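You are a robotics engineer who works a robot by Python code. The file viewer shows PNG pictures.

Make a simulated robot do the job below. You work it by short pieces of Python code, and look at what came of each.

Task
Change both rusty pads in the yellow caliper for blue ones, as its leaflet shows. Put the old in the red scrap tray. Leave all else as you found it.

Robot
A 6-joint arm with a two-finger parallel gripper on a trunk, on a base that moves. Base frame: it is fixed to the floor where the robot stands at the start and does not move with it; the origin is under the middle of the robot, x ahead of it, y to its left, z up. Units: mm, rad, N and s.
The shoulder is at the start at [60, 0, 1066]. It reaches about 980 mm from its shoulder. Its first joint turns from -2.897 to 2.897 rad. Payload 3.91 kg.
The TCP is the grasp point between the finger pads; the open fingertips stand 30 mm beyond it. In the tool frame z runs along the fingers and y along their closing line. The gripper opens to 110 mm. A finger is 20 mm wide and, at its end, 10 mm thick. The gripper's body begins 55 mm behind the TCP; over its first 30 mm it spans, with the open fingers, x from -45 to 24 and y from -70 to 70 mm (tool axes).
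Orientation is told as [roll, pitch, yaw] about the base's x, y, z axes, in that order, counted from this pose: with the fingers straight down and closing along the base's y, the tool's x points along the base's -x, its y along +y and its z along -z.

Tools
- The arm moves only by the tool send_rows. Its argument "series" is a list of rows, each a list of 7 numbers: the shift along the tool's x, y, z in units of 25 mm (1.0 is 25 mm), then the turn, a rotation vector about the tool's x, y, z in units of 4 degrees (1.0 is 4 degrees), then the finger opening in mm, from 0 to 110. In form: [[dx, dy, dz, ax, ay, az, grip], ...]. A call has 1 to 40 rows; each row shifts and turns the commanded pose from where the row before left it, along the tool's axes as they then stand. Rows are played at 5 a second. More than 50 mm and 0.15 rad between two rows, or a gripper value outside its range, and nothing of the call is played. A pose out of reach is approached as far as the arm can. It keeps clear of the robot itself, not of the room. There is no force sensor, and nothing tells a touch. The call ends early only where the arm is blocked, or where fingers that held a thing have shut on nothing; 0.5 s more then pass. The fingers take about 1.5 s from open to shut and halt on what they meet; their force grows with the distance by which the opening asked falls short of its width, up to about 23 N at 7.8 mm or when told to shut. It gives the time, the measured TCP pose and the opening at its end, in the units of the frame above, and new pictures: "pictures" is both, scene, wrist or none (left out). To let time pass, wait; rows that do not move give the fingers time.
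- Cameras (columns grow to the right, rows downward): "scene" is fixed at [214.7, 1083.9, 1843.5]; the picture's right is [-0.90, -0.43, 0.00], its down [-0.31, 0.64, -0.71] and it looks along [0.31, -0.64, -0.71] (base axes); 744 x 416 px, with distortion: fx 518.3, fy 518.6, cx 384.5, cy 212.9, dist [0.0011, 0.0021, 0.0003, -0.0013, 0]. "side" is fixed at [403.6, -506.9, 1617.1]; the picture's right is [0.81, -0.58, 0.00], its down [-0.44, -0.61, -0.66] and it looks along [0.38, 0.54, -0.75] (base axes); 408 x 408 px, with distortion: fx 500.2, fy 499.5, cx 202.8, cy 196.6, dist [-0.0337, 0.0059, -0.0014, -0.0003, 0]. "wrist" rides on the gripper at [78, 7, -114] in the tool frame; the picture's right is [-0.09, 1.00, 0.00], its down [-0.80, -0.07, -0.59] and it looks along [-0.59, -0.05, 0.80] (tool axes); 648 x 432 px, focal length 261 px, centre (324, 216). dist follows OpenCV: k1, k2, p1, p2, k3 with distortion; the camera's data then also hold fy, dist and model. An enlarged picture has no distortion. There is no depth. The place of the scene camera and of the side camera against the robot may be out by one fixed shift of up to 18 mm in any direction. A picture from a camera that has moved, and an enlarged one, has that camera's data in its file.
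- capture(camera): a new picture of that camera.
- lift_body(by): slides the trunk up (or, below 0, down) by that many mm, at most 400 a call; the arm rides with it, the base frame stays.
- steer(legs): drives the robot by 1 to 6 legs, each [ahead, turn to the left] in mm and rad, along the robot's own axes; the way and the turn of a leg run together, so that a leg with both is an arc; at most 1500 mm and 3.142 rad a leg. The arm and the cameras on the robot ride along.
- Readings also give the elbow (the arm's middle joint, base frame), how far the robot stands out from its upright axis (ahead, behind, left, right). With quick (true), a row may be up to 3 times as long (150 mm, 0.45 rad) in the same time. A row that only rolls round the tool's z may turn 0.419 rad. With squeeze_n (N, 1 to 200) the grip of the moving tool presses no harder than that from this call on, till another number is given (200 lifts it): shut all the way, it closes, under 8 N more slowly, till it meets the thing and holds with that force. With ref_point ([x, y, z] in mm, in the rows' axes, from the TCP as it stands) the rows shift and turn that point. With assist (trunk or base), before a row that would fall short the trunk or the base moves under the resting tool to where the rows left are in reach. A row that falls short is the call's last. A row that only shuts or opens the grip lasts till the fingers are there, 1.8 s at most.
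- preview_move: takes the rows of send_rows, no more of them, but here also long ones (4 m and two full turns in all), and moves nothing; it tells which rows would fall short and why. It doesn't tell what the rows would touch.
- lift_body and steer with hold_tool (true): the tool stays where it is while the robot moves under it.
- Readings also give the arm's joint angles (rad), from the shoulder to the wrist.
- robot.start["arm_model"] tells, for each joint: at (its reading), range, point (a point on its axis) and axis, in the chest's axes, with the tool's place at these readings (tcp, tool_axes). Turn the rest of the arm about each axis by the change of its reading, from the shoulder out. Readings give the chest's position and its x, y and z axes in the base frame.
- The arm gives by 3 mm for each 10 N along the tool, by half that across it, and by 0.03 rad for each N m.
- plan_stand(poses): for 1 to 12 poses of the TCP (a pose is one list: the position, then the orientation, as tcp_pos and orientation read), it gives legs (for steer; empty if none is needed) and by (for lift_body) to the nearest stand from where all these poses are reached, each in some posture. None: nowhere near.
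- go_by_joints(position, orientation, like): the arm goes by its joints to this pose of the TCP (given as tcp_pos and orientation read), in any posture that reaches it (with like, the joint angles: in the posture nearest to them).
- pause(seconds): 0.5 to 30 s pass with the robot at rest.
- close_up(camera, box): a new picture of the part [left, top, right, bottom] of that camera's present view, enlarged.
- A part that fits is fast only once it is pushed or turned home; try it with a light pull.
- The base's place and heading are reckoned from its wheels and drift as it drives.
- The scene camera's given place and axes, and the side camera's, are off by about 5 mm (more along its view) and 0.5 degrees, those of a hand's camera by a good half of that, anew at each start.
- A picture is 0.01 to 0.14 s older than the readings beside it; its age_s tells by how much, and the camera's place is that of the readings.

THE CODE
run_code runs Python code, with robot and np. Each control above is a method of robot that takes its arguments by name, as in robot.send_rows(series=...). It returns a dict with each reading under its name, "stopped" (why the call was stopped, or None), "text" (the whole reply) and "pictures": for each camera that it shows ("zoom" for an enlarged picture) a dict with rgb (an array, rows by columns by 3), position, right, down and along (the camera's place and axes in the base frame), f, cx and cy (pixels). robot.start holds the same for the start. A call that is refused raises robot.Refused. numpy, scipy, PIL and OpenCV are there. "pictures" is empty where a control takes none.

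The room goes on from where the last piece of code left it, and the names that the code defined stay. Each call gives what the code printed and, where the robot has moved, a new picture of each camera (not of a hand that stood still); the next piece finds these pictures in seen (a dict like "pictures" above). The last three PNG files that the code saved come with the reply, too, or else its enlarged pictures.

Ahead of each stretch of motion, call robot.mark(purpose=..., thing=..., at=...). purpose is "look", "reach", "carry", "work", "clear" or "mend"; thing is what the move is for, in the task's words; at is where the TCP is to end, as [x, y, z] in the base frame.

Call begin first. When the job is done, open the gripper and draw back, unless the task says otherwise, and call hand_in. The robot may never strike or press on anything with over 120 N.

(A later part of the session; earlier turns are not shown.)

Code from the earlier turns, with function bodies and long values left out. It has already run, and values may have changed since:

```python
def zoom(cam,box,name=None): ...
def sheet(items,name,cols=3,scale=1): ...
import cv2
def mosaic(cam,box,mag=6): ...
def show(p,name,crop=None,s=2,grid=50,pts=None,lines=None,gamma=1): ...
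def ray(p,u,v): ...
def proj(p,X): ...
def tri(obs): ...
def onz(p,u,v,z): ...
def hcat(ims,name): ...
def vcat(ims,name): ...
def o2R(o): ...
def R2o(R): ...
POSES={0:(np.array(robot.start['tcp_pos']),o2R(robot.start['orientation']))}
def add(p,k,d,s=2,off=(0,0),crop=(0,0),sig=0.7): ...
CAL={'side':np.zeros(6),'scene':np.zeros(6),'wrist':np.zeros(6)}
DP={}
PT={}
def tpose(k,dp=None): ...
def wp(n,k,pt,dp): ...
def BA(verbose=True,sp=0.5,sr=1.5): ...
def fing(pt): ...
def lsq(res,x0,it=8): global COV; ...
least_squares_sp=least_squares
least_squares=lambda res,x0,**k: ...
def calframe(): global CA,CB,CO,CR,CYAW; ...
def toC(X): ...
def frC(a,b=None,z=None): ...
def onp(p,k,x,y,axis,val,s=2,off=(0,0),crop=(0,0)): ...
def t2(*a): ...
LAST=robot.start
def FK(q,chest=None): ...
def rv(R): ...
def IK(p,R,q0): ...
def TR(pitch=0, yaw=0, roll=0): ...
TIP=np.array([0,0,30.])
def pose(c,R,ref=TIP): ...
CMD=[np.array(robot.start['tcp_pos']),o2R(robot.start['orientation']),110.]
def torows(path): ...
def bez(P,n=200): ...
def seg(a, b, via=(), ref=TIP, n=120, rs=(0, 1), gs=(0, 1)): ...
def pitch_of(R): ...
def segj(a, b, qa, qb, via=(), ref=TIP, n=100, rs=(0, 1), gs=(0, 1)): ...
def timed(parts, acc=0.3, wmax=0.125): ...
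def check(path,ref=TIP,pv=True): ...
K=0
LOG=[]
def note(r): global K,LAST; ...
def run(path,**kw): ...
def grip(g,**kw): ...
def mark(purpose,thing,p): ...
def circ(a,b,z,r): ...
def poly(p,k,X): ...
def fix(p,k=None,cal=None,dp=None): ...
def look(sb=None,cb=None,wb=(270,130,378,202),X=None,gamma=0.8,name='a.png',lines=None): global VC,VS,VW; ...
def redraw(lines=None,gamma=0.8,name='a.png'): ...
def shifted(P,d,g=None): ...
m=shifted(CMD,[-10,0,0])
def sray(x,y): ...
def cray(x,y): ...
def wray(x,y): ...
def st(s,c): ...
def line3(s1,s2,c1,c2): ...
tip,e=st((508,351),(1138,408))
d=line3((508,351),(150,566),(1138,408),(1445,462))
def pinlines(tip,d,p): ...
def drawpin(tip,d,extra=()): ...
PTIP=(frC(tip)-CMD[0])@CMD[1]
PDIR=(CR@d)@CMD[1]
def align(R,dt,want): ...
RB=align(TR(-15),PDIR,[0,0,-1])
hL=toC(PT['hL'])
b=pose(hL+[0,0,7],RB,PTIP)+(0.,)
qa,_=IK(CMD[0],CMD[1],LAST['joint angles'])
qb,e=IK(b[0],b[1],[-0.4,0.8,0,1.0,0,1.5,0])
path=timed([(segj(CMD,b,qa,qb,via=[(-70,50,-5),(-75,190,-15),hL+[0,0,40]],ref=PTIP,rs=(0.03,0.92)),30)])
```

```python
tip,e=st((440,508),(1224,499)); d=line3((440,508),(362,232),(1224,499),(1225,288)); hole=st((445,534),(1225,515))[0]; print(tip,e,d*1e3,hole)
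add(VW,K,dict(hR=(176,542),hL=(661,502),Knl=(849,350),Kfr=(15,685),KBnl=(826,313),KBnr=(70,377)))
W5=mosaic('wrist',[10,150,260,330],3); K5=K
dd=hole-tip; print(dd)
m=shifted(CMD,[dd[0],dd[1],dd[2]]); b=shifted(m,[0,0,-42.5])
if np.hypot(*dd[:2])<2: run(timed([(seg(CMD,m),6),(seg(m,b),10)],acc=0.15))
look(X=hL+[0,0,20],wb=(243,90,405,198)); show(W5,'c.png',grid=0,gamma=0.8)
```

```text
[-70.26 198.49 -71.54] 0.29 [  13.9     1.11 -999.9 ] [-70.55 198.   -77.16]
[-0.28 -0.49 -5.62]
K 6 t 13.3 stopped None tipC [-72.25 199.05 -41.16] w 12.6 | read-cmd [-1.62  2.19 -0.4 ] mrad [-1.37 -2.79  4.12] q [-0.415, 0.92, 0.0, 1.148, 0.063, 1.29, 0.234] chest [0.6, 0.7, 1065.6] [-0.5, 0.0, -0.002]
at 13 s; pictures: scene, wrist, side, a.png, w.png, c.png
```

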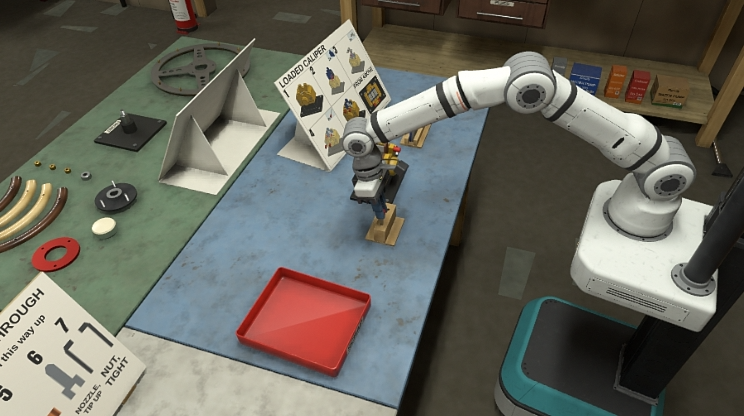

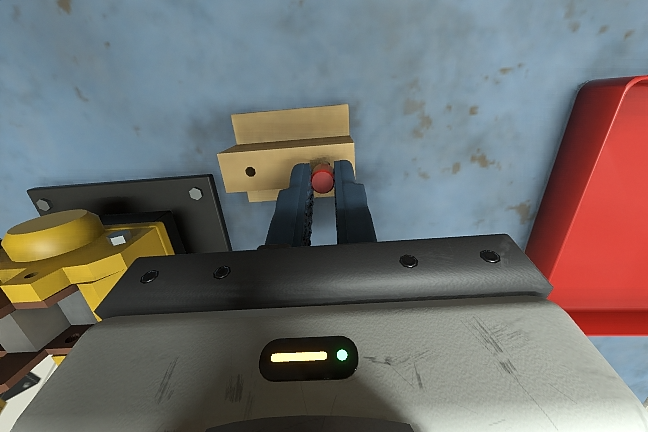

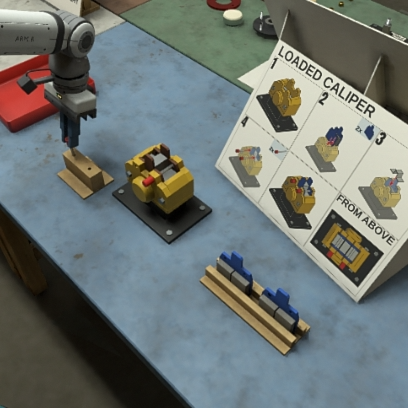

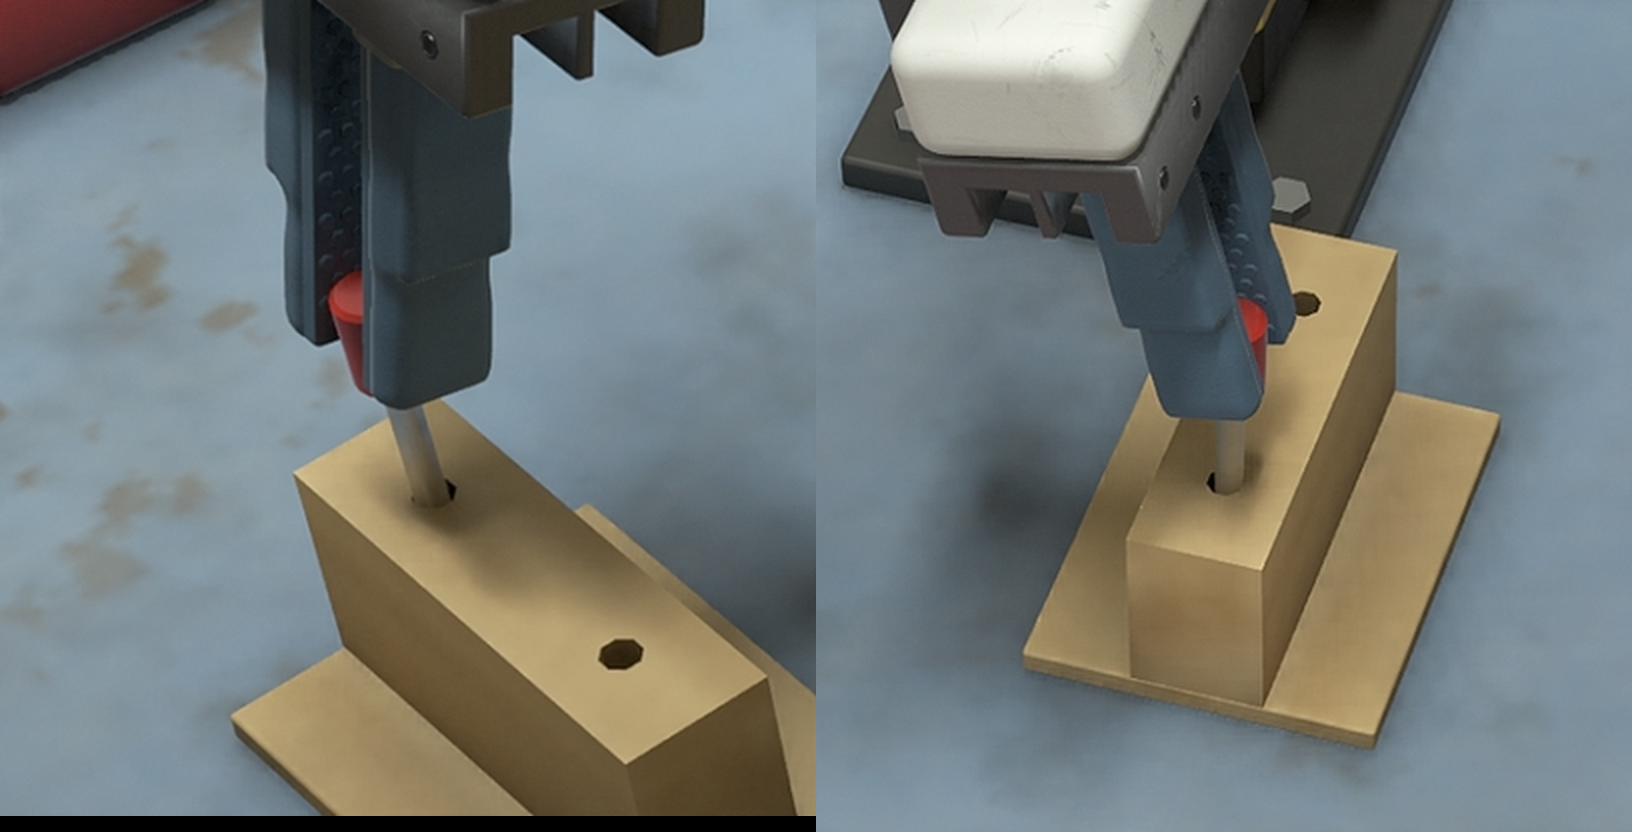

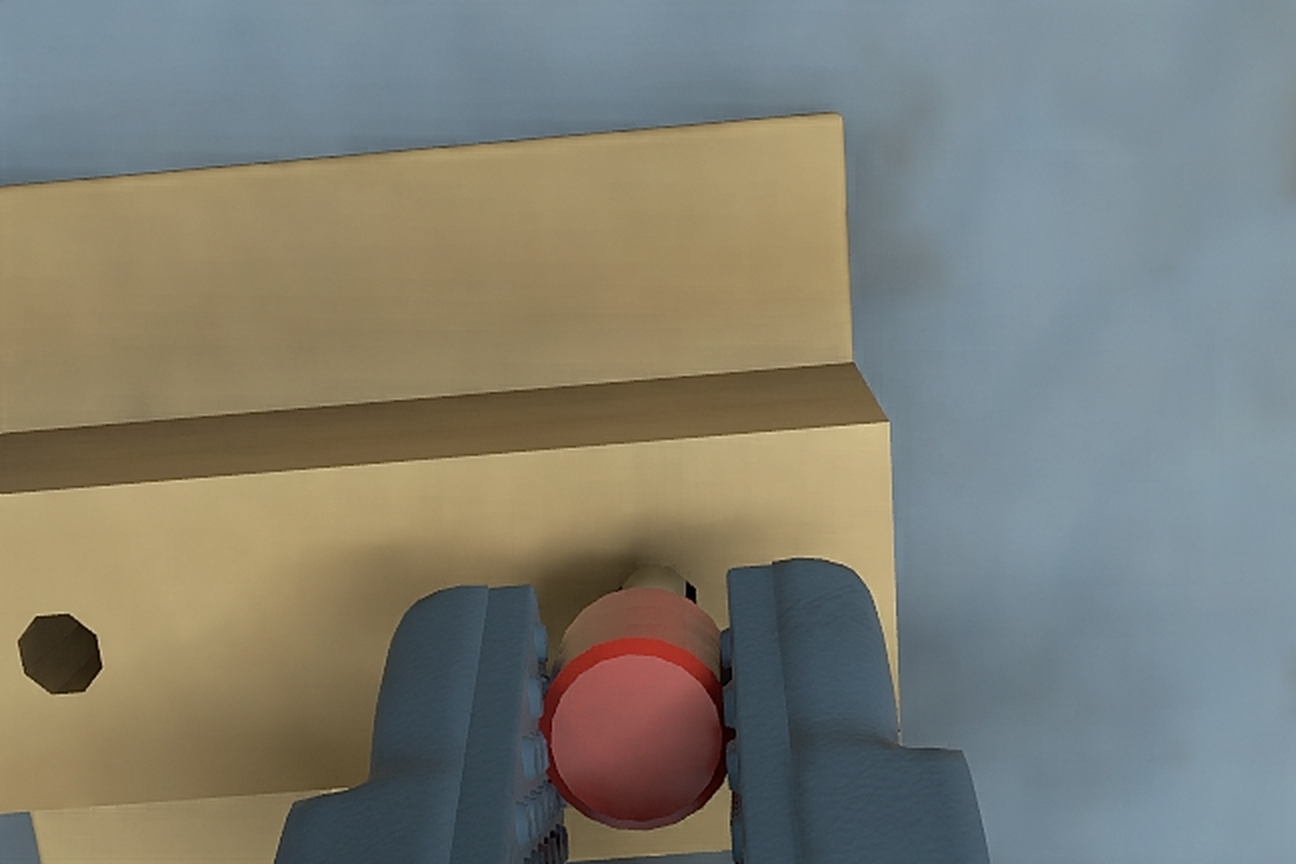

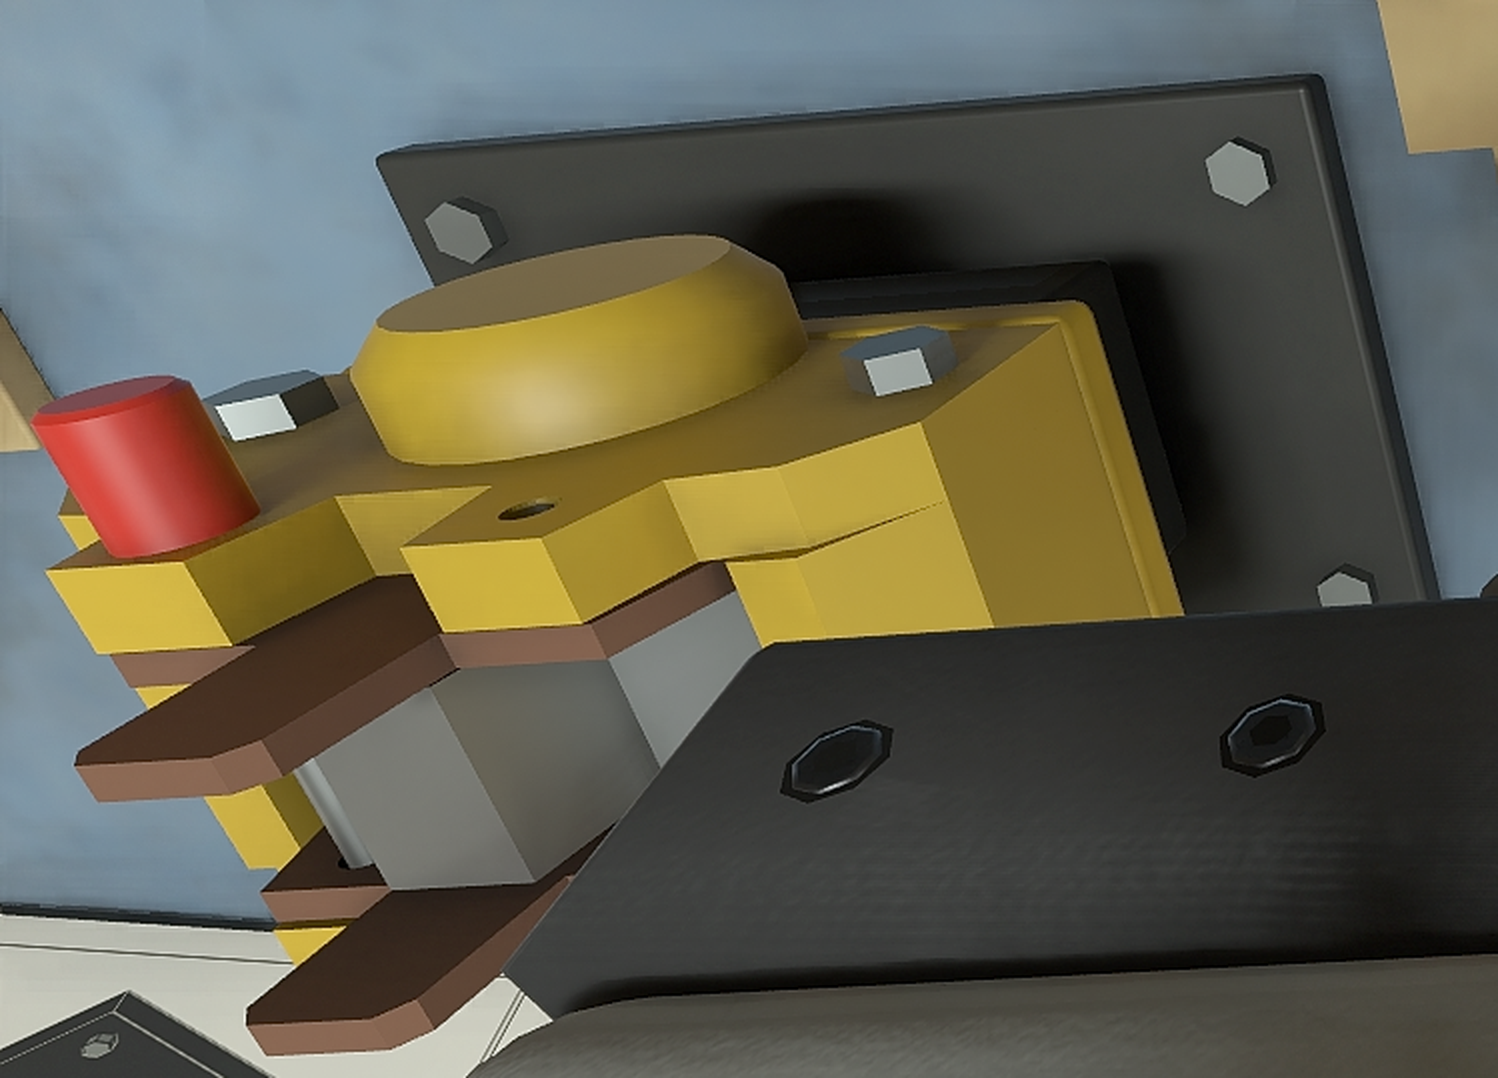

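```python
add(W5,K5,dict(bNR=(459,231),bNL=(1237,173),NRnr=(47,570),NRnl=(185,562),NRfl=(233,645),NRfr=(96,655),NLnr=(400,547),NLnl=(541,538),NLfl=(581,623),NLfr=(440,632),WsL=(921,422),spfl=(531,880),spfr=(390,890)))
BA(sp=0.9,sr=2.5); calframe(); print(CO,np.degrees(CYAW))
for n in sorted(PT): print(n,toC(PT[n]) if n[0]!='T' else PT[n],end='; ')
def poseerr(k):
    t,R=tpose(k); _,p,Rc,_=LOG[k-1]; return toC(t+R@TIP)-toC(p+Rc@TIP),1e3*rv(R@Rc.T)@CR
print(); print(poseerr(1),poseerr(5))
PARKL=tuple(CMD); ERRP=poseerr(1)[0]; RP=TR(75); hL=toC(PT['hL']); hR=toC(PT['hR'])
a0=(CMD[0],CMD[1],25.); a1=shifted(a0,[0,0,20])
GR=pose(np.array([-39,-23.1,-9.0])-ERRP,RP)+(25.,); pre=shifted(GR,[-22,0,4])
qa,_=IK(a1[0],a1[1],LAST['joint angles']); qb,e=IK(pre[0],pre[1],[-0.1,0.5,0,2.3,0,-1,0])
path=timed([(seg(a0,a1),14),(segj(a1,pre,qa,qb,via=[(-71,198,25),(-100,60,30),(-120,-23,6)],rs=(0.03,0.92)),30),(seg(pre,GR),9)]); check(path)
```

```text
rms 0.6303677998671308
{'side': array([ 7.51, -4.29, -4.48, -1.74,  2.75, -1.97]), 'scene': array([  7.93,  -7.45,  -3.24, -12.31, -11.15,  -2.53]), 'wrist': array([-2.78,  0.42,  1.3 , -3.83, -2.16, -0.57])}
{0: array([-0.4 ,  0.44,  0.61, -1.73, -0.12,  0.29]), 1: array([ 0.26, -0.05, -0.19,  0.27, -0.5 , -1.05]), 5: array([ 0.08, -0.34, -0.39,  0.66,  1.04,  1.06])}
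bad scene 0 NRnl [-0.9   2.77]
bad side 0 sbR [1.06 3.11]
[735.91  84.17 946.14] 8.729007595962896
Al [ -37.52 -217.23  -60.68]; Ar [ -37.41 -263.31  -60.69]; Bl [ -37.37 -317.39  -60.71]; Br [ -37.23 -363.34  -60.66]; FLfl [34.46 31.95  0.02]; FLfr [34.58 14.63  0.  ]; FLnl [22.47 31.77  0.04]; FLnr [22.76 14.01  0.  ]; FRfl [ 34.48 -14.25   0.  ]; FRfr [ 34.66 -32.09   0.  ]; FRnl [ 22.16 -14.61   0.  ]; FRnr [ 22.33 -32.22   0.  ]; KBnl [ -85.62  220.01 -121.2 ]; KBnr [ -85.28  120.27 -121.22]; Kfl [-55.67 220.11 -77.13]; Kfr [-55.37 120.01 -77.13]; Knl [-85.59 219.95 -77.13]; Knr [-85.43 119.82 -77.15]; NLfl [-22.7   31.92   0.  ]; NLfr [-22.56  13.64   0.02]; NLnl [-34.52  31.82  -0.05]; NLnr [-34.57  13.99  -0.  ]; NRfl [-22.45 -14.03  -0.02]; NRfr [-22.39 -32.03   0.03]; NRnl [-34.57 -13.96  -0.02]; NRnr [-34.61 -31.82  -0.03]; Rnl [ -74.66 -190.61 -120.14]; Rnr [ -74.35 -390.11 -120.15]; T+sm [ -5.48  17.63 -50.37]; T+sp [  5.48  17.63 -50.37]; T+tm [-9.73  0.84 29.95]; T+tp [ 9.73  0.84 29.98]; T-sm [ -5.48 -17.63 -50.38]; T-sp [  5.47 -17.64 -50.36]; T-tm [-9.72 -0.8  30.01]; T-tp [ 9.74 -0.9  29.94]; Tb1 [-23.48  46.06 -64.58]; Tb2 [-23.48  25.08 -64.58]; Tb3 [-23.47 -25.08 -64.58]; Tb4 [-23.48 -46.06 -64.58]; WbR [-34.   -62.15 -66.74]; WsL [-34.7   61.98 -28.92]; WsR [-34.27 -62.14 -28.91]; bFL [  45.1    75.12 -113.32]; bFR [  44.89  -75.09 -113.29]; bNL [ -45.33   74.93 -113.26]; bNR [ -45.14  -74.93 -113.27]; hL [-70.62 198.   -77.11]; hR [-70.47 141.99 -77.13]; pinL0 [-53.74  23.14  -8.93]; pinR0 [-53.65 -23.15  -8.97]; sbR [-39.59 -49.08 -46.6 ]; spfl [15.19  9.81  1.47]; spfr [ 15.5  -10.21   1.39]; 
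(array([-0.34, -0.22, -0.69]), array([ 2.56,  4.45, -0.44])) (array([-0.84,  0.61,  0.7 ]), array([-1.54, -0.87,  5.41]))
[-71. 197. -35.] -13 25 [-0.41  0.92  0.    1.14  0.07  1.3   0.23] 0.0
[-71. 197. -22.] -13 25 [-0.41  0.9   0.    1.13  0.07  1.33  0.23] 0.0
[-71. 195. -12.] -11 25 [-0.41  0.86  0.    1.18  0.06  1.28  0.23] 0.0
[-73. 189.  -4.] -5 25 [-0.41  0.78  0.    1.3   0.05  1.15  0.22] 0.0
[-75. 176.   4.] 1 25 [-0.39  0.69  0.    1.44  0.04  0.98  0.2 ] 0.0
[-79. 158.  10.] 8 25 [-0.37  0.6   0.    1.59  0.02  0.8   0.18] 0.0
[-83. 138.  14.] 15 25 [-0.35  0.53  0.    1.72  0.01  0.62  0.17] 0.0
[-87. 115.  17.] 22 25 [-0.31  0.47  0.    1.85 -0.01  0.43  0.15] 0.0
[-91.  92.  18.] 29 25 [-0.28  0.42  0.    1.97 -0.02  0.24  0.14] 0.0
[-95.  68.  17.] 36 25 [-0.24  0.4   0.    2.07 -0.04  0.04  0.12] 0.0
[-97.  46.  15.] 43 25 [-0.19  0.39  0.    2.16 -0.05 -0.17  0.1 ] 0.0
[-97.  26.  13.] 50 25 [-0.15  0.41  0.    2.23 -0.07 -0.37  0.09] 0.0
[-95.   9.   9.] 57 25 [-0.12  0.45  0.    2.29 -0.08 -0.59  0.07] 0.0
[-91.  -5.   6.] 64 25 [-0.08  0.51  0.    2.31 -0.09 -0.8   0.05] 0.0
[-84. -15.   2.] 70 25 [-0.06  0.59  0.    2.32 -0.11 -0.99  0.04] 0.0
[-75. -20.  -1.] 75 25 [-0.04  0.65  0.    2.3  -0.12 -1.12  0.03] 0.0
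[-61. -23.  -4.] 75 25 [-0.04  0.67  0.    2.25 -0.12 -1.09  0.03] 0.0
[-53. -23.  -6.] 75 25 [-0.05  0.68  0.    2.23 -0.12 -1.08  0.03] 0.0
[-44. -23.  -7.] 75 25 [-0.05  0.69  0.    2.2  -0.12 -1.06  0.03] 0.0
[-39. -23.  -8.] 75 25 [-0.05  0.7   0.    2.19 -0.11 -1.06  0.03] 0.0
every row is in reach
at 13 s; pictures: scene, wrist, side
```

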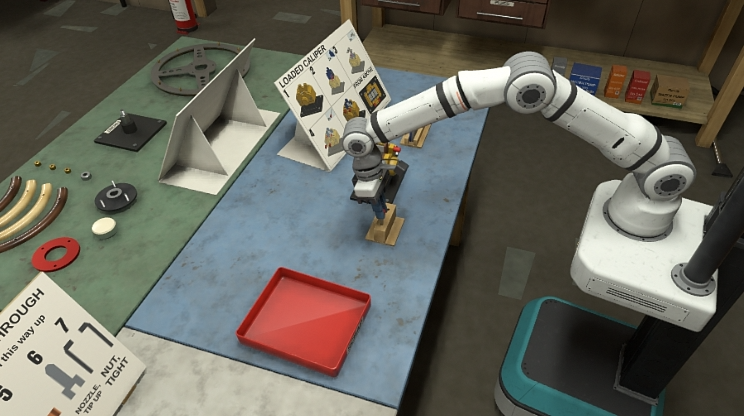

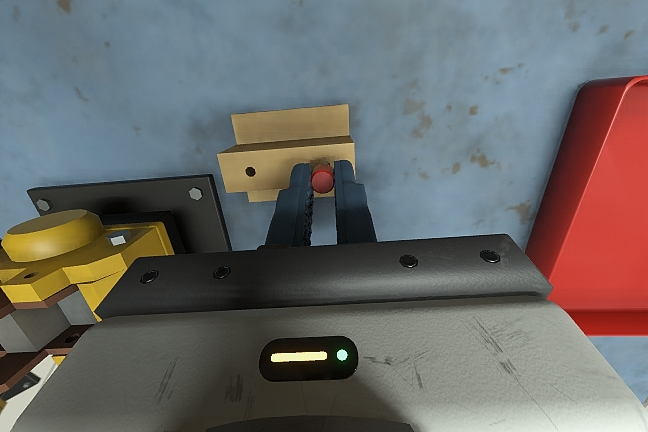

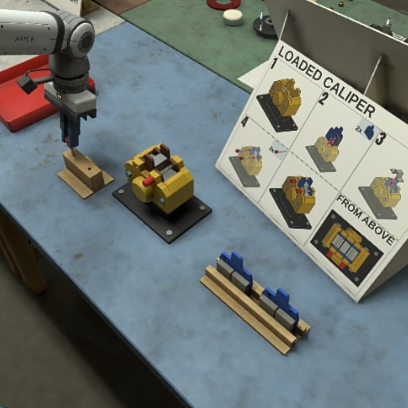

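```python
mark('clear','left pin in the wooden block',a1[0]); grip(25)
mark('reach','right pin of the caliper',GR[0]); run(path)
look(wb=(243,110,405,218))
VB=mosaic('side',[40,115,108,183]); VB2=mosaic('scene',[325,190,449,259.3])
hcat([show(VB,None,grid=0),show(VB2,None,crop=(168,0,576,416),grid=0)],'c.png')
```

```text
K 7 t 13.8 stopped None tipC [-73.12 200.14 -40.49] w 24.5 | read-cmd [-2.43  3.52  0.5 ] mrad [-1.37 -2.79  4.12] q [-0.417, 0.92, 0.0, 1.147, 0.065, 1.292, 0.234] chest [0.5, 0.6, 1065.6] [-0.5, 0.0, -0.002]
K 8 t 18.2 stopped None tipC [-40.52 -21.55  -8.81] w 24.5 | read-cmd [-1.85  1.3  -0.5 ] mrad [ 1.55 -0.01  0.45] q [-0.052, 0.7, 0.0, 2.19, -0.11, -1.059, 0.03] chest [0.5, 0.6, 1065.6] [-0.5, 0.0, -0.002]
at 18 s; pictures: scene, wrist, side, a.png, w.png, c.png
```

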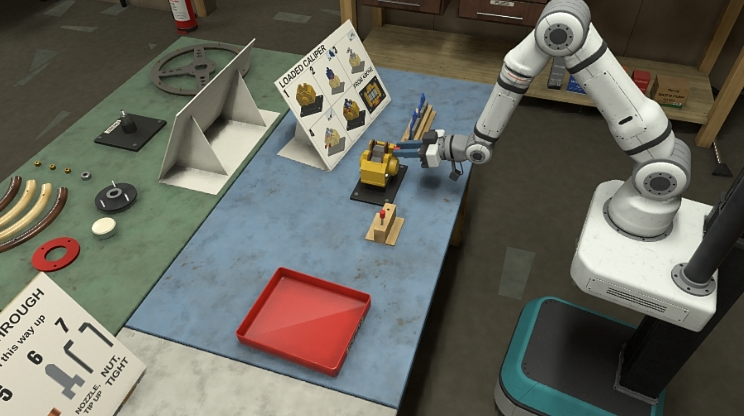

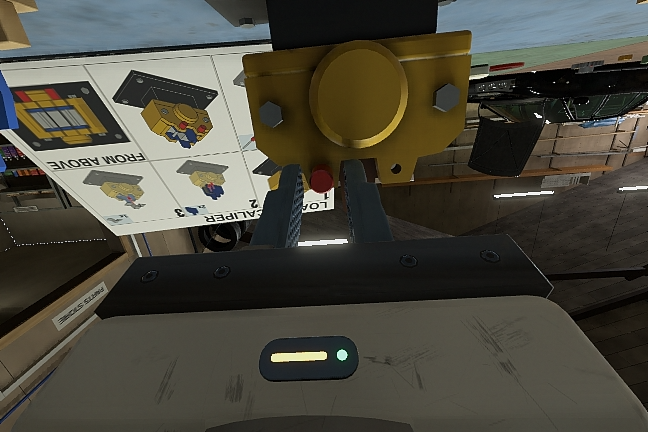

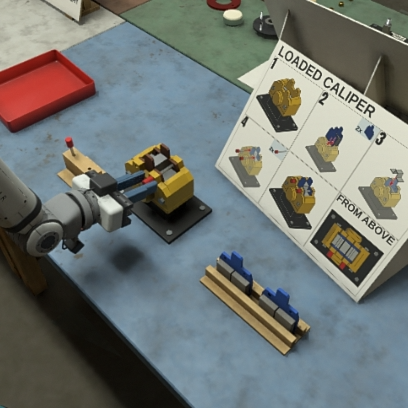

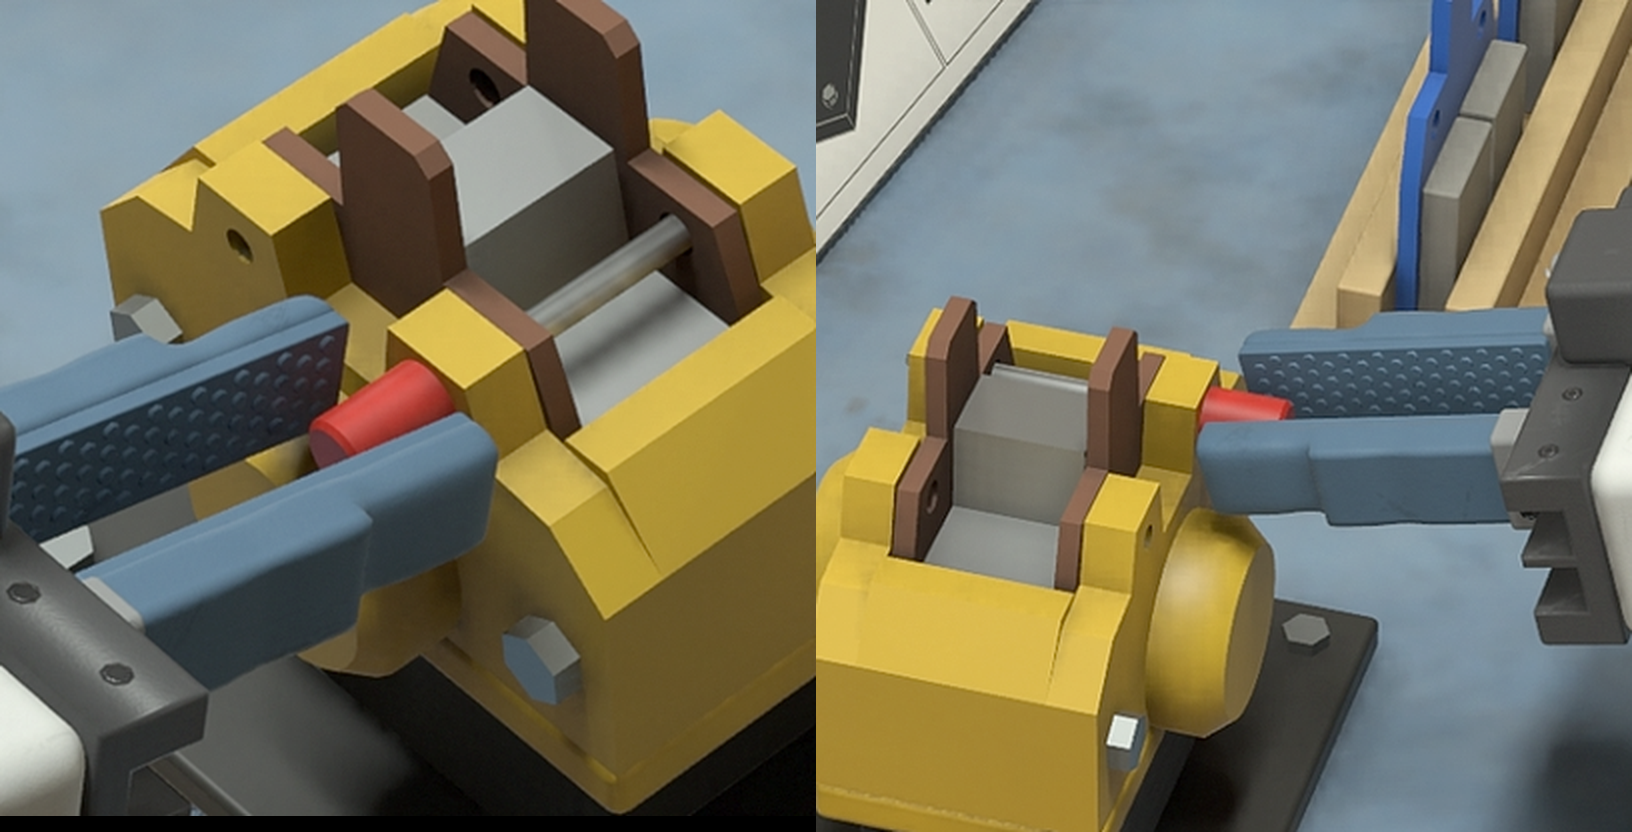

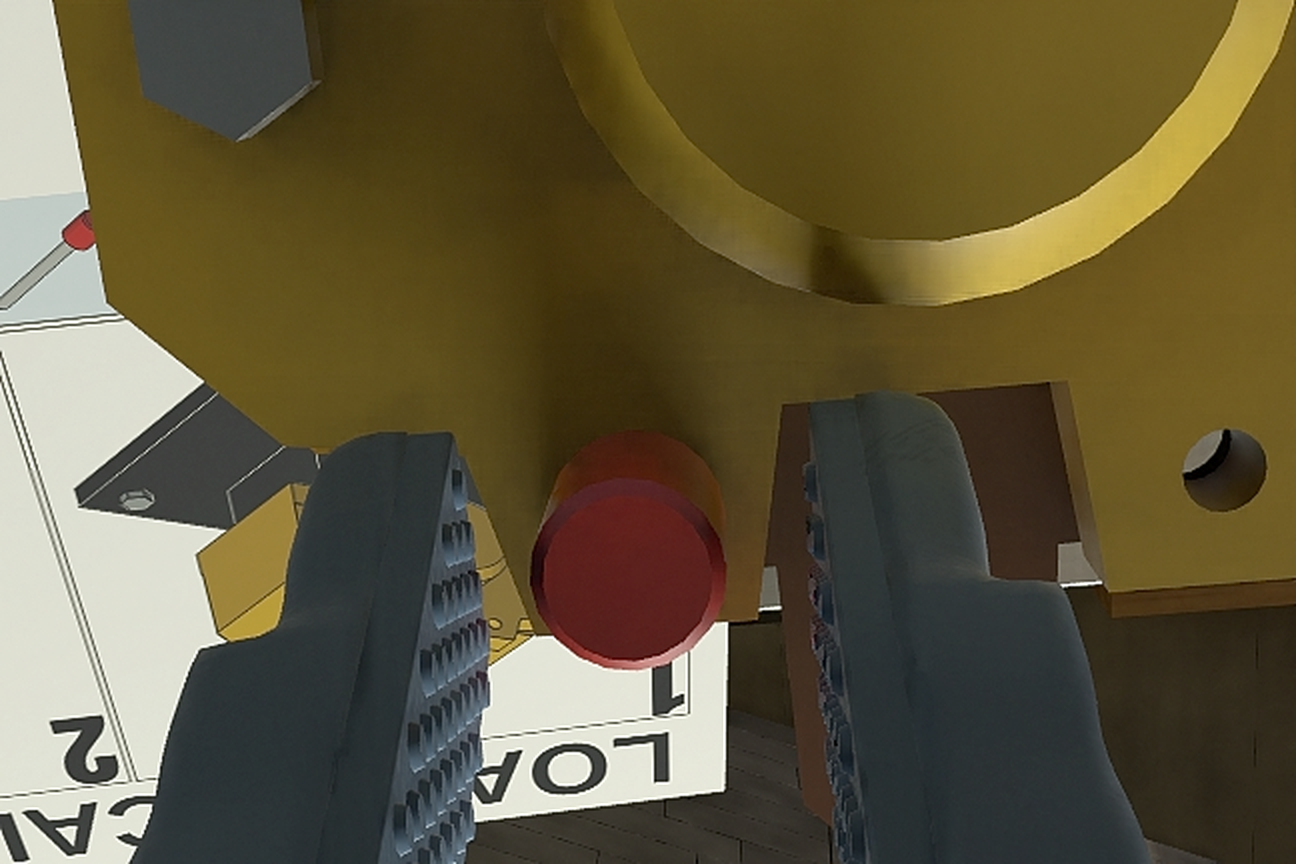

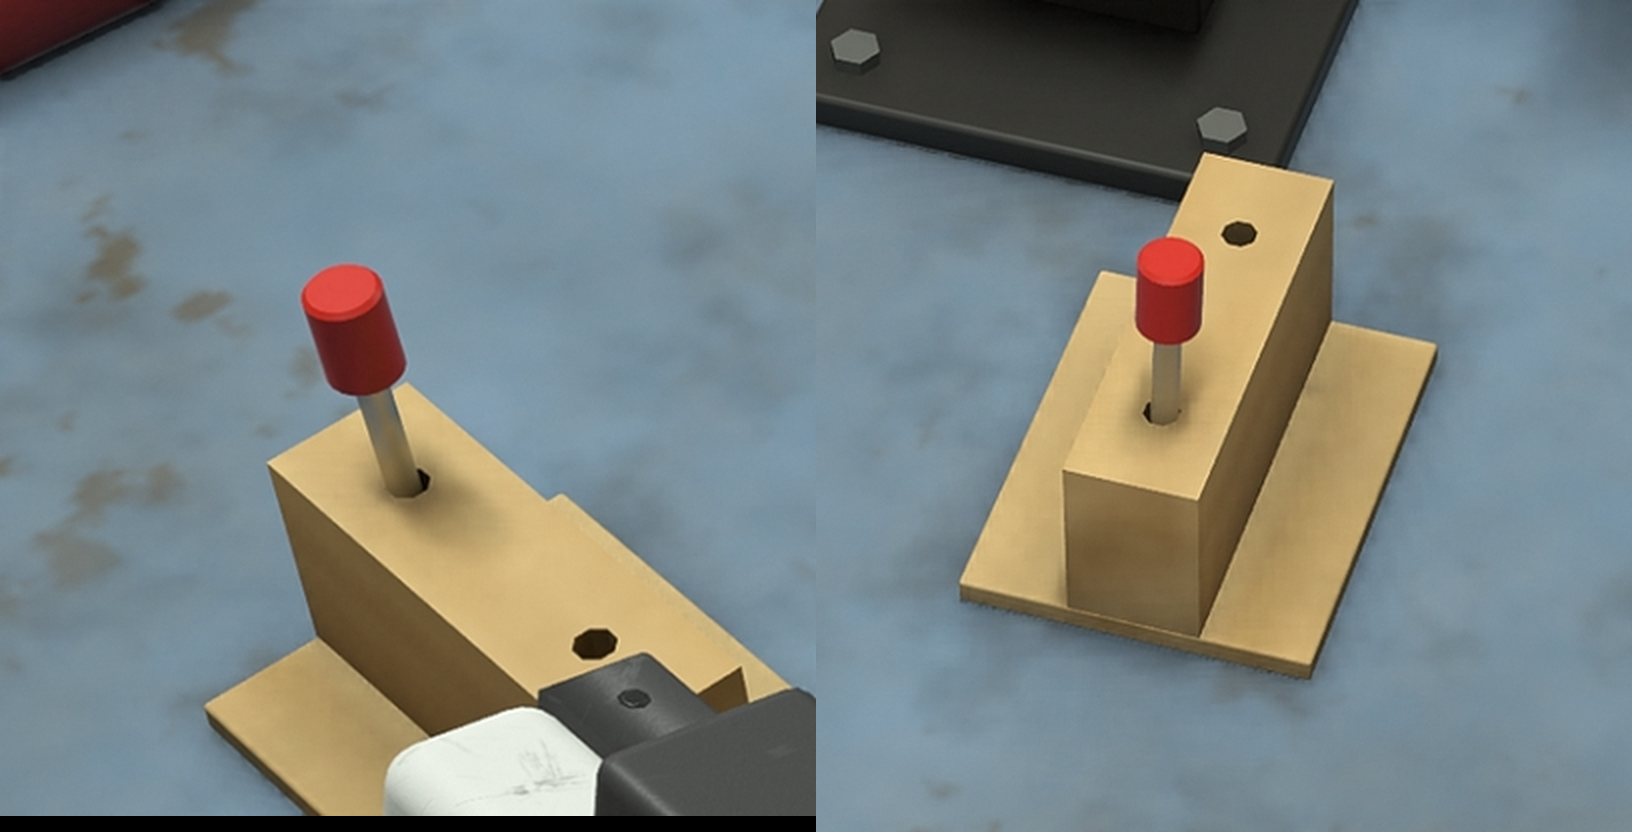

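```python
def locate(obs,k=None,sp=1.0,sr=2.5):
    # obs: list of (picture,name or C point,u,v); solves the present tool pose only
    k=K if k is None else k
    def res(x):
        dp={k:x}; r=[]
        for p,n,u,v in obs:
            X=wp(n,k,PT,dp) if isinstance(n,str) else frC(n)
            r+=list((proj(fix(p,k,CAL,dp),X)-[u,v])/0.8)
        return np.r_[r,x[:3]/sp,x[3:]/sr]
    s=least_squares_sp(res,np.zeros(6),loss='soft_l1',f_scale=2); DP[k]=s.x
    t,R=tpose(k); print('res',s.fun[:-6].round(1),'\ntip',toC(t+R@TIP),'true-cmd',poseerr(k),'true-read',s.x[:3]@CR)
def oS(d): return [(VS,n,(x+.5)/2-.5,(y+.5)/2-.5) for n,(x,y) in d.items()]
def oC(d): return [(VC,n,(x-816+.5)/2-.5+168,(y+.5)/2-.5) for n,(x,y) in d.items()]
def oW(d,p=None): return [(VW if p is None else p,n,(x+.5)/2-.5,(y+.5)/2-.5) for n,(x,y) in d.items()]
locate(oS({'T+tm':(349,322),'Tb3':(22,593),'Tb4':(117,673)})+oC({'T-tm':(1238,355),'Tb1':(1548,452),'Tb2':(1573,394)})+oW({'pinR0':(628,577),'WsR':(107,302),'NRnr':(534,635),'NRnl':(758,620),'NLnr':(1104,593)}))
print('hole L',toC(ray(*wray(1225,470))[0]),onp(VW,K,1225,470,0,-34.57),onp(VW,K,1183,472,0,-34.57),onp(VW,K,1266,467,0,-34.57))
X,e=tri([(fix(VB),342/2-.25,288/2-.25),(fix(VB2),(1170-816)/2-.25+168,259/2-.25)]); headL=toC(X); print('parked head',headL,e)
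for k,p,R,q in LOG:
    a,B=FK(np.array(q)); print(k,(a+B@TIP-p-R@TIP)@CR,1e3*rv(B@R.T)@CR,(POSES[k][0]-p)@CR)
```

```text
res [ 0.   0.  -0.1 -0.6 -0.4  0.4 -0.3 -0.1  0.7  0.   0.2  0.  -1.6  0.7 -0.5 -0.1  1.7  0.4 -0.6 -0.6  1.7 -0.2] 
tip [-40.69 -22.25  -9.12] true-cmd (array([-2.03,  0.62, -0.81]), array([0.08, 1.38, 2.27])) true-read [-0.16 -0.75 -0.27]
hole L [-197.85  -14.99  -45.  ] [-34.57  23.19  -9.13] [-34.57  19.94  -9.23] [-34.57  26.35  -9.11]
parked head [-72.94 198.48 -29.23] [0.09440129057990335, 0.09440129058019488]
1 [-0.01  1.07 -0.14] [ 1.79  4.41 -0.92] [-0.55 -0.14 -0.37]
2 [-0.3   1.09 -0.37] [ 1.5   6.42 -1.7 ] [-0.76  0.33 -0.07]
3 [0.52 1.1  0.34] [ 1.52  4.42 -1.7 ] [-0.72 -0.08 -0.27]
4 [-0.18  1.55  0.14] [ 1.33  5.41 -1.62] [-0.34  1.9   0.03]
5 [-0.67  1.52  1.18] [-1.87  0.62  4.44] [-0.89  1.04  1.09]
6 [-0.92  1.52  0.43] [-2.36 -3.77  3.75] [-1.62  2.19 -0.4 ]
7 [-1.46  3.16  0.85] [-0.85 -2.33  4.91] [-2.43  3.52  0.5 ]
8 [-1.54  0.85 -0.18] [ 1.56 -0.25 -1.59] [-1.85  1.3  -0.5 ]
at 18 s; pictures: none, as the robot has not moved
```

```python
def sync():
    t,R=tpose(K); CMD[0]=t.copy(); CMD[1]=R.copy()
sync()
GR=pose([-39.2,-23.1,-9.2],RP)+(22.,)
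m=shifted(GR,[-10,0,0],0); b=shifted(GR,[-79,0,0],0); g=shifted(GR,[0,0,0],0)
run([GR,g])
if 11<LAST['width']<14.5:
    mark('work','right pin: pull it out of the caliper',b[0])
    run(timed([(seg(CMD,m),4),(seg(m,b),14)],acc=0.15))
look(X=(-70,-23,-9),wb=(243,90,405,198))
```

```text
K 9 t 18.9 stopped None tipC [-39.15 -23.88  -7.88] w 12.9 | read-cmd [ 0.05 -0.81  1.29] mrad [ 1.55 -1.01  0.45] q [-0.051, 0.7, 0.0, 2.185, -0.113, -1.056, 0.031] chest [0.2, 0.7, 1065.6] [-0.5, 0.0, -0.002]
K 10 t 21.2 stopped None tipC [-118.77  -23.19   -8.51] w 12.9 | read-cmd [-0.57 -0.12  0.69] mrad [ 1.55 -0.01  0.45] q [-0.026, 0.641, 0.0, 2.416, -0.129, -1.225, 0.012] chest [0.4, 0.6, 1065.6] [-0.5, 0.0, -0.002]
at 21 s; pictures: scene, wrist, side, a.png, w.png
```

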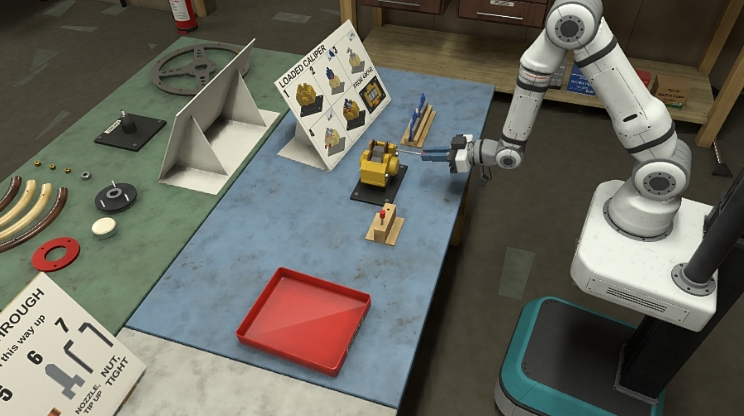

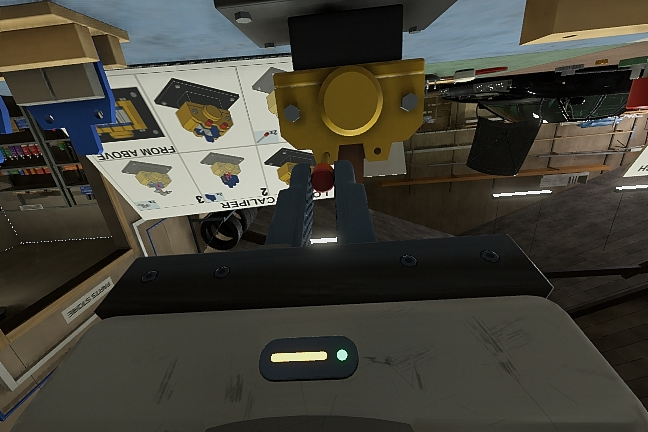

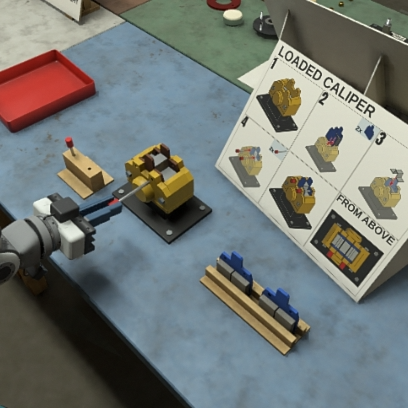

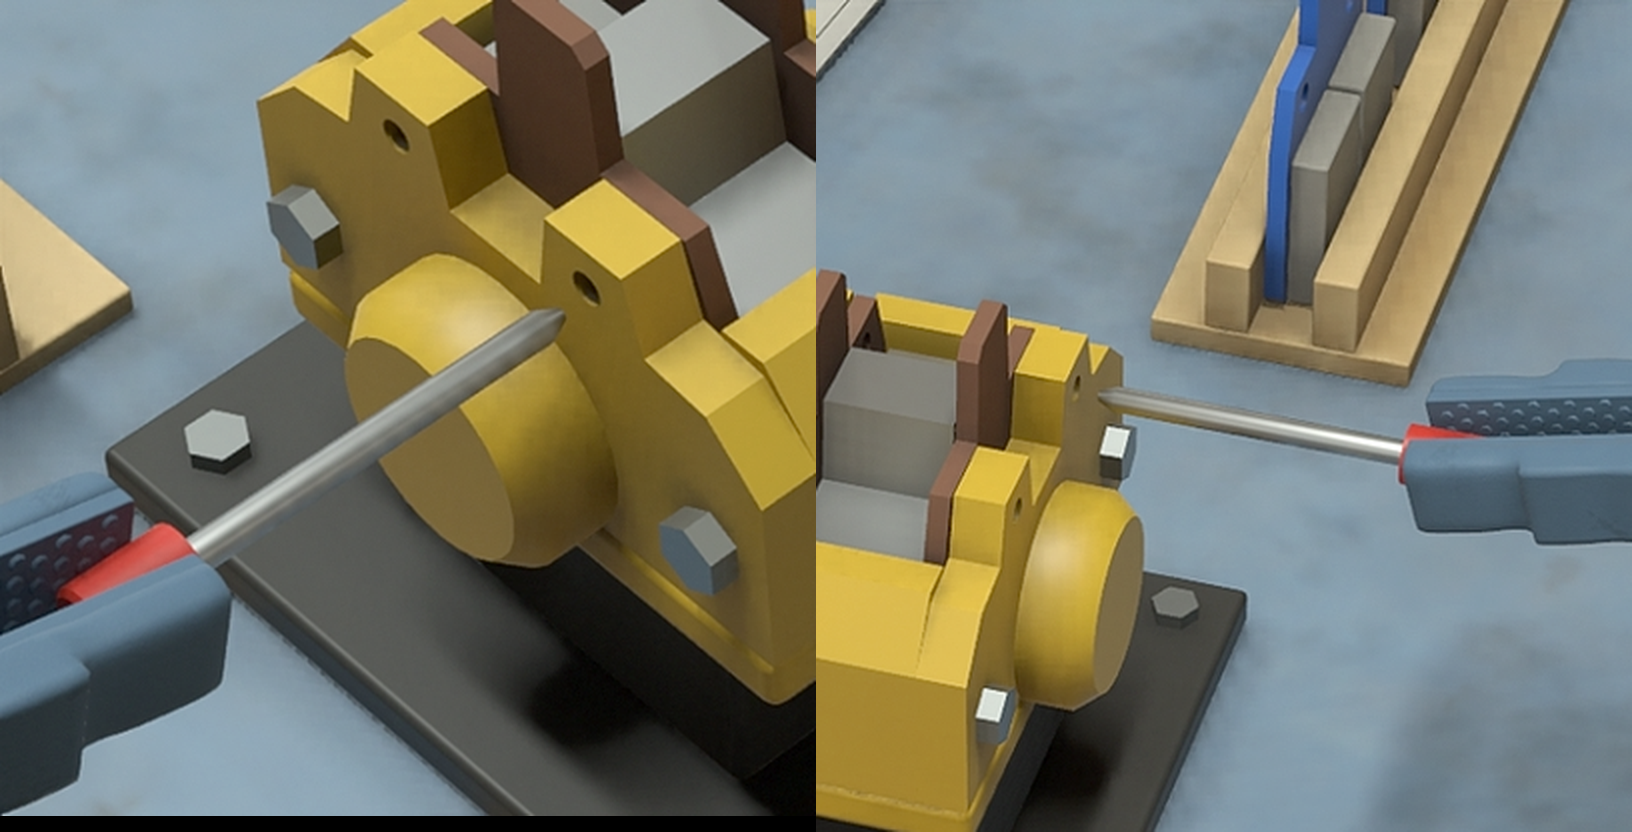

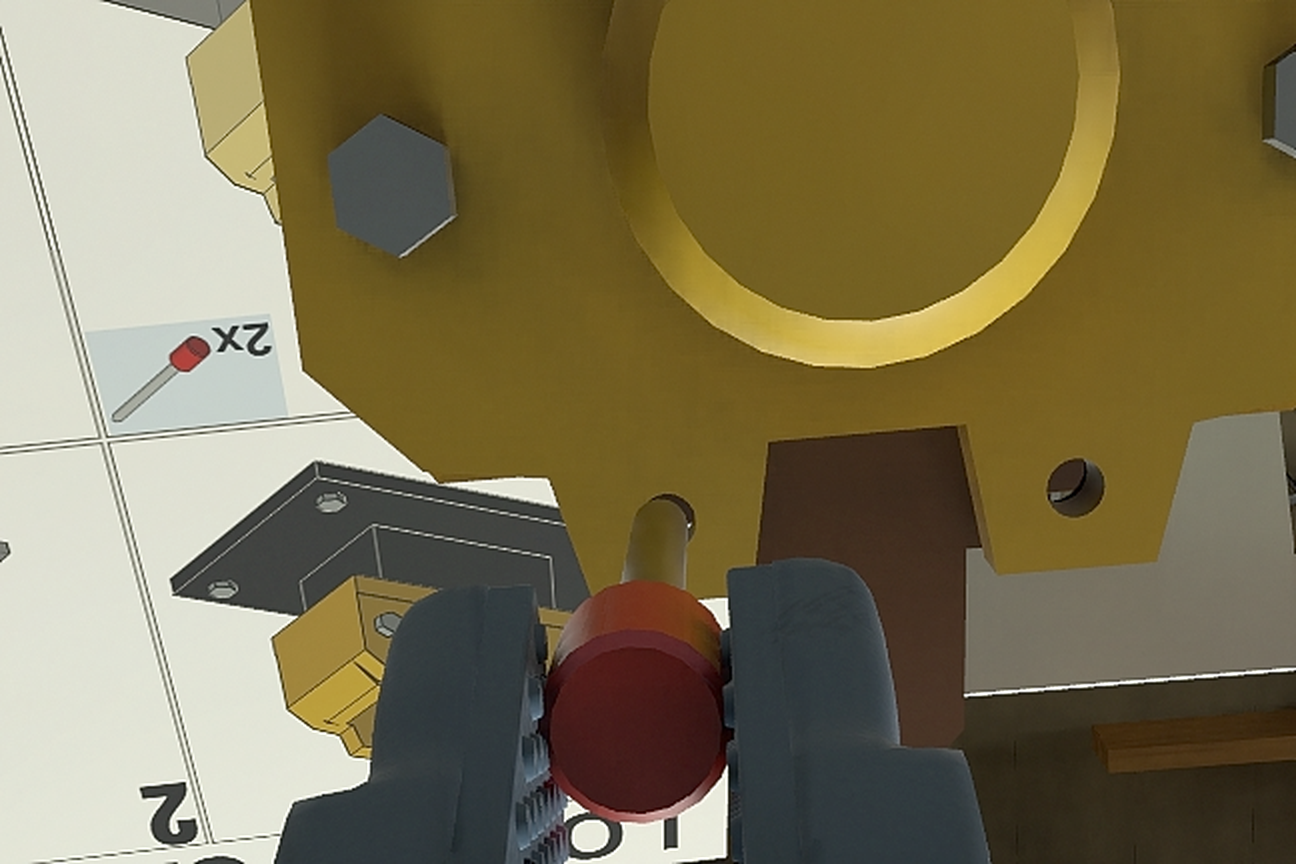

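```python
tip,e=st((564,315),(1100,397)); d=line3((564,315),(204,545),(1100,397),(1400,451)); print(tip,e,d*1e3,'holeR',st((587,288),(1076,385)),'holeL',st((396,135),(1018,505)))
locate(oS({'T+tm':(133,502)})+oC({'T-tm':(1425,403)})+oW({'sbR':(391,185),'WsR':(303,370),'NLnl':(1158,561),'NLnr':(997,574)}))
PTIP=(frC(tip)-CMD[0])@CMD[1]; PDIR=(CR@d)@CMD[1]; print(PTIP,PDIR)
RB=align(TR(-15),PDIR,[-0.008,0,-1])
b=pose(hR+[0,0,7],RB,PTIP)+(0.,)
qa,_=IK(CMD[0],CMD[1],LAST['joint angles']); qb,e=IK(b[0],b[1],[-0.4,0.8,0,1.0,0,1.5,0]); print(qb,e)
path=timed([(segj(CMD,b,qa,qb,via=[(-80,-10,-3),(-78,135,-10),hR+[0,0,40]],ref=PTIP,rs=(0.03,0.92)),30)]); check(path,PTIP,pv=False)
if np.linalg.norm(PTIP-[-17.5,0,105.6])<3:
    mark('carry','right pin: stand it in the wooden block',shifted(b,[0,0,-49])[0]); run(path)
    look(X=hR+[0,0,30],wb=(243,90,405,198))
```

```text
[-39.96 -23.58 -10.59] 0.16 [999.71  -7.08 -22.94] holeR (array([-34.54, -23.31,  -8.39]), 0.18) holeL (array([-34.82,  22.48,  -7.83]), 0.26)
res [ 0.4 -1.3  1.5 -1.3  0.4  2.   0.1 -0.7 -1.6 -0.1  0.6  0. ] 
tip [-118.09  -23.52   -8.87] true-cmd (array([ 0.11, -0.42,  0.33]), array([ 1.31, -2.58, -0.41])) true-read [ 0.67 -0.3  -0.43]
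[-18.91  -0.48 105.93] [-0.24 -0.01  0.97]
[-0.33  0.85  0.    1.15  0.05  1.39  0.16] 2.3180709779369082e-11
[-45. -21. -10.] 75 0 [-0.03  0.64  0.    2.43 -0.13 -1.23  0.01] 0.0
[-49. -18.  -9.] 72 0 [-0.04  0.59  0.    2.44 -0.12 -1.14  0.02] 0.0
[-54. -10.  -8.] 67 0 [-0.06  0.51  0.    2.45 -0.11 -0.99  0.02] 0.0
[-61.   4.  -8.] 61 0 [-0.09  0.41  0.    2.43 -0.1  -0.76  0.04] 0.0
[-66.  21.  -9.] 54 0 [-0.13  0.34  0.    2.39 -0.09 -0.53  0.05] 0.0
[-69.  40. -10.] 47 0 [-0.17  0.3   0.    2.32 -0.07 -0.31  0.06] 0.0
[-72.  59. -12.] 40 0 [-0.22  0.29  0.    2.24 -0.06 -0.09  0.07] 0.0
[-73.  77. -16.] 33 0 [-0.25  0.3   0.    2.14 -0.05  0.12  0.08] 0.0
[-74.  94. -20.] 27 0 [-0.28  0.33  0.    2.03 -0.03  0.32  0.09] 0.0
[-74. 108. -25.] 20 0 [-0.31  0.39  0.    1.9  -0.02  0.51  0.1 ] 0.0
[-73. 120. -30.] 13 0 [-0.32  0.45  0.    1.77 -0.    0.69  0.12] 0.0
[-73. 129. -37.] 6 0 [-0.33  0.53  0.    1.63  0.01  0.87  0.13] 0.0
[-72. 136. -44.] -1 0 [-0.34  0.62  0.    1.48  0.02  1.05  0.14] 0.0
[-71. 139. -51.] -7 0 [-0.33  0.72  0.    1.32  0.04  1.22  0.15] 0.0
[-71. 141. -57.] -12 0 [-0.33  0.8   0.    1.19  0.05  1.35  0.16] 0.0
[-71. 142. -65.] -14 0 [-0.33  0.85  0.    1.14  0.05  1.4   0.16] 0.0
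[-70. 142. -70.] -14 0 [-0.33  0.85  0.    1.15  0.05  1.39  0.16] 0.0
K 11 t 25.0 stopped None tipC [-68.43 142.72  10.25] w 12.9 | read-cmd [1.73 0.87 2.15] mrad [-2.23 -2.86 -1.57] q [-0.332, 0.855, 0.0, 1.133, 0.049, 1.396, 0.168] chest [0.6, 0.8, 1065.6] [-0.5, 0.0, -0.002]
at 25 s; pictures: scene, wrist, side, a.png, w.png
```

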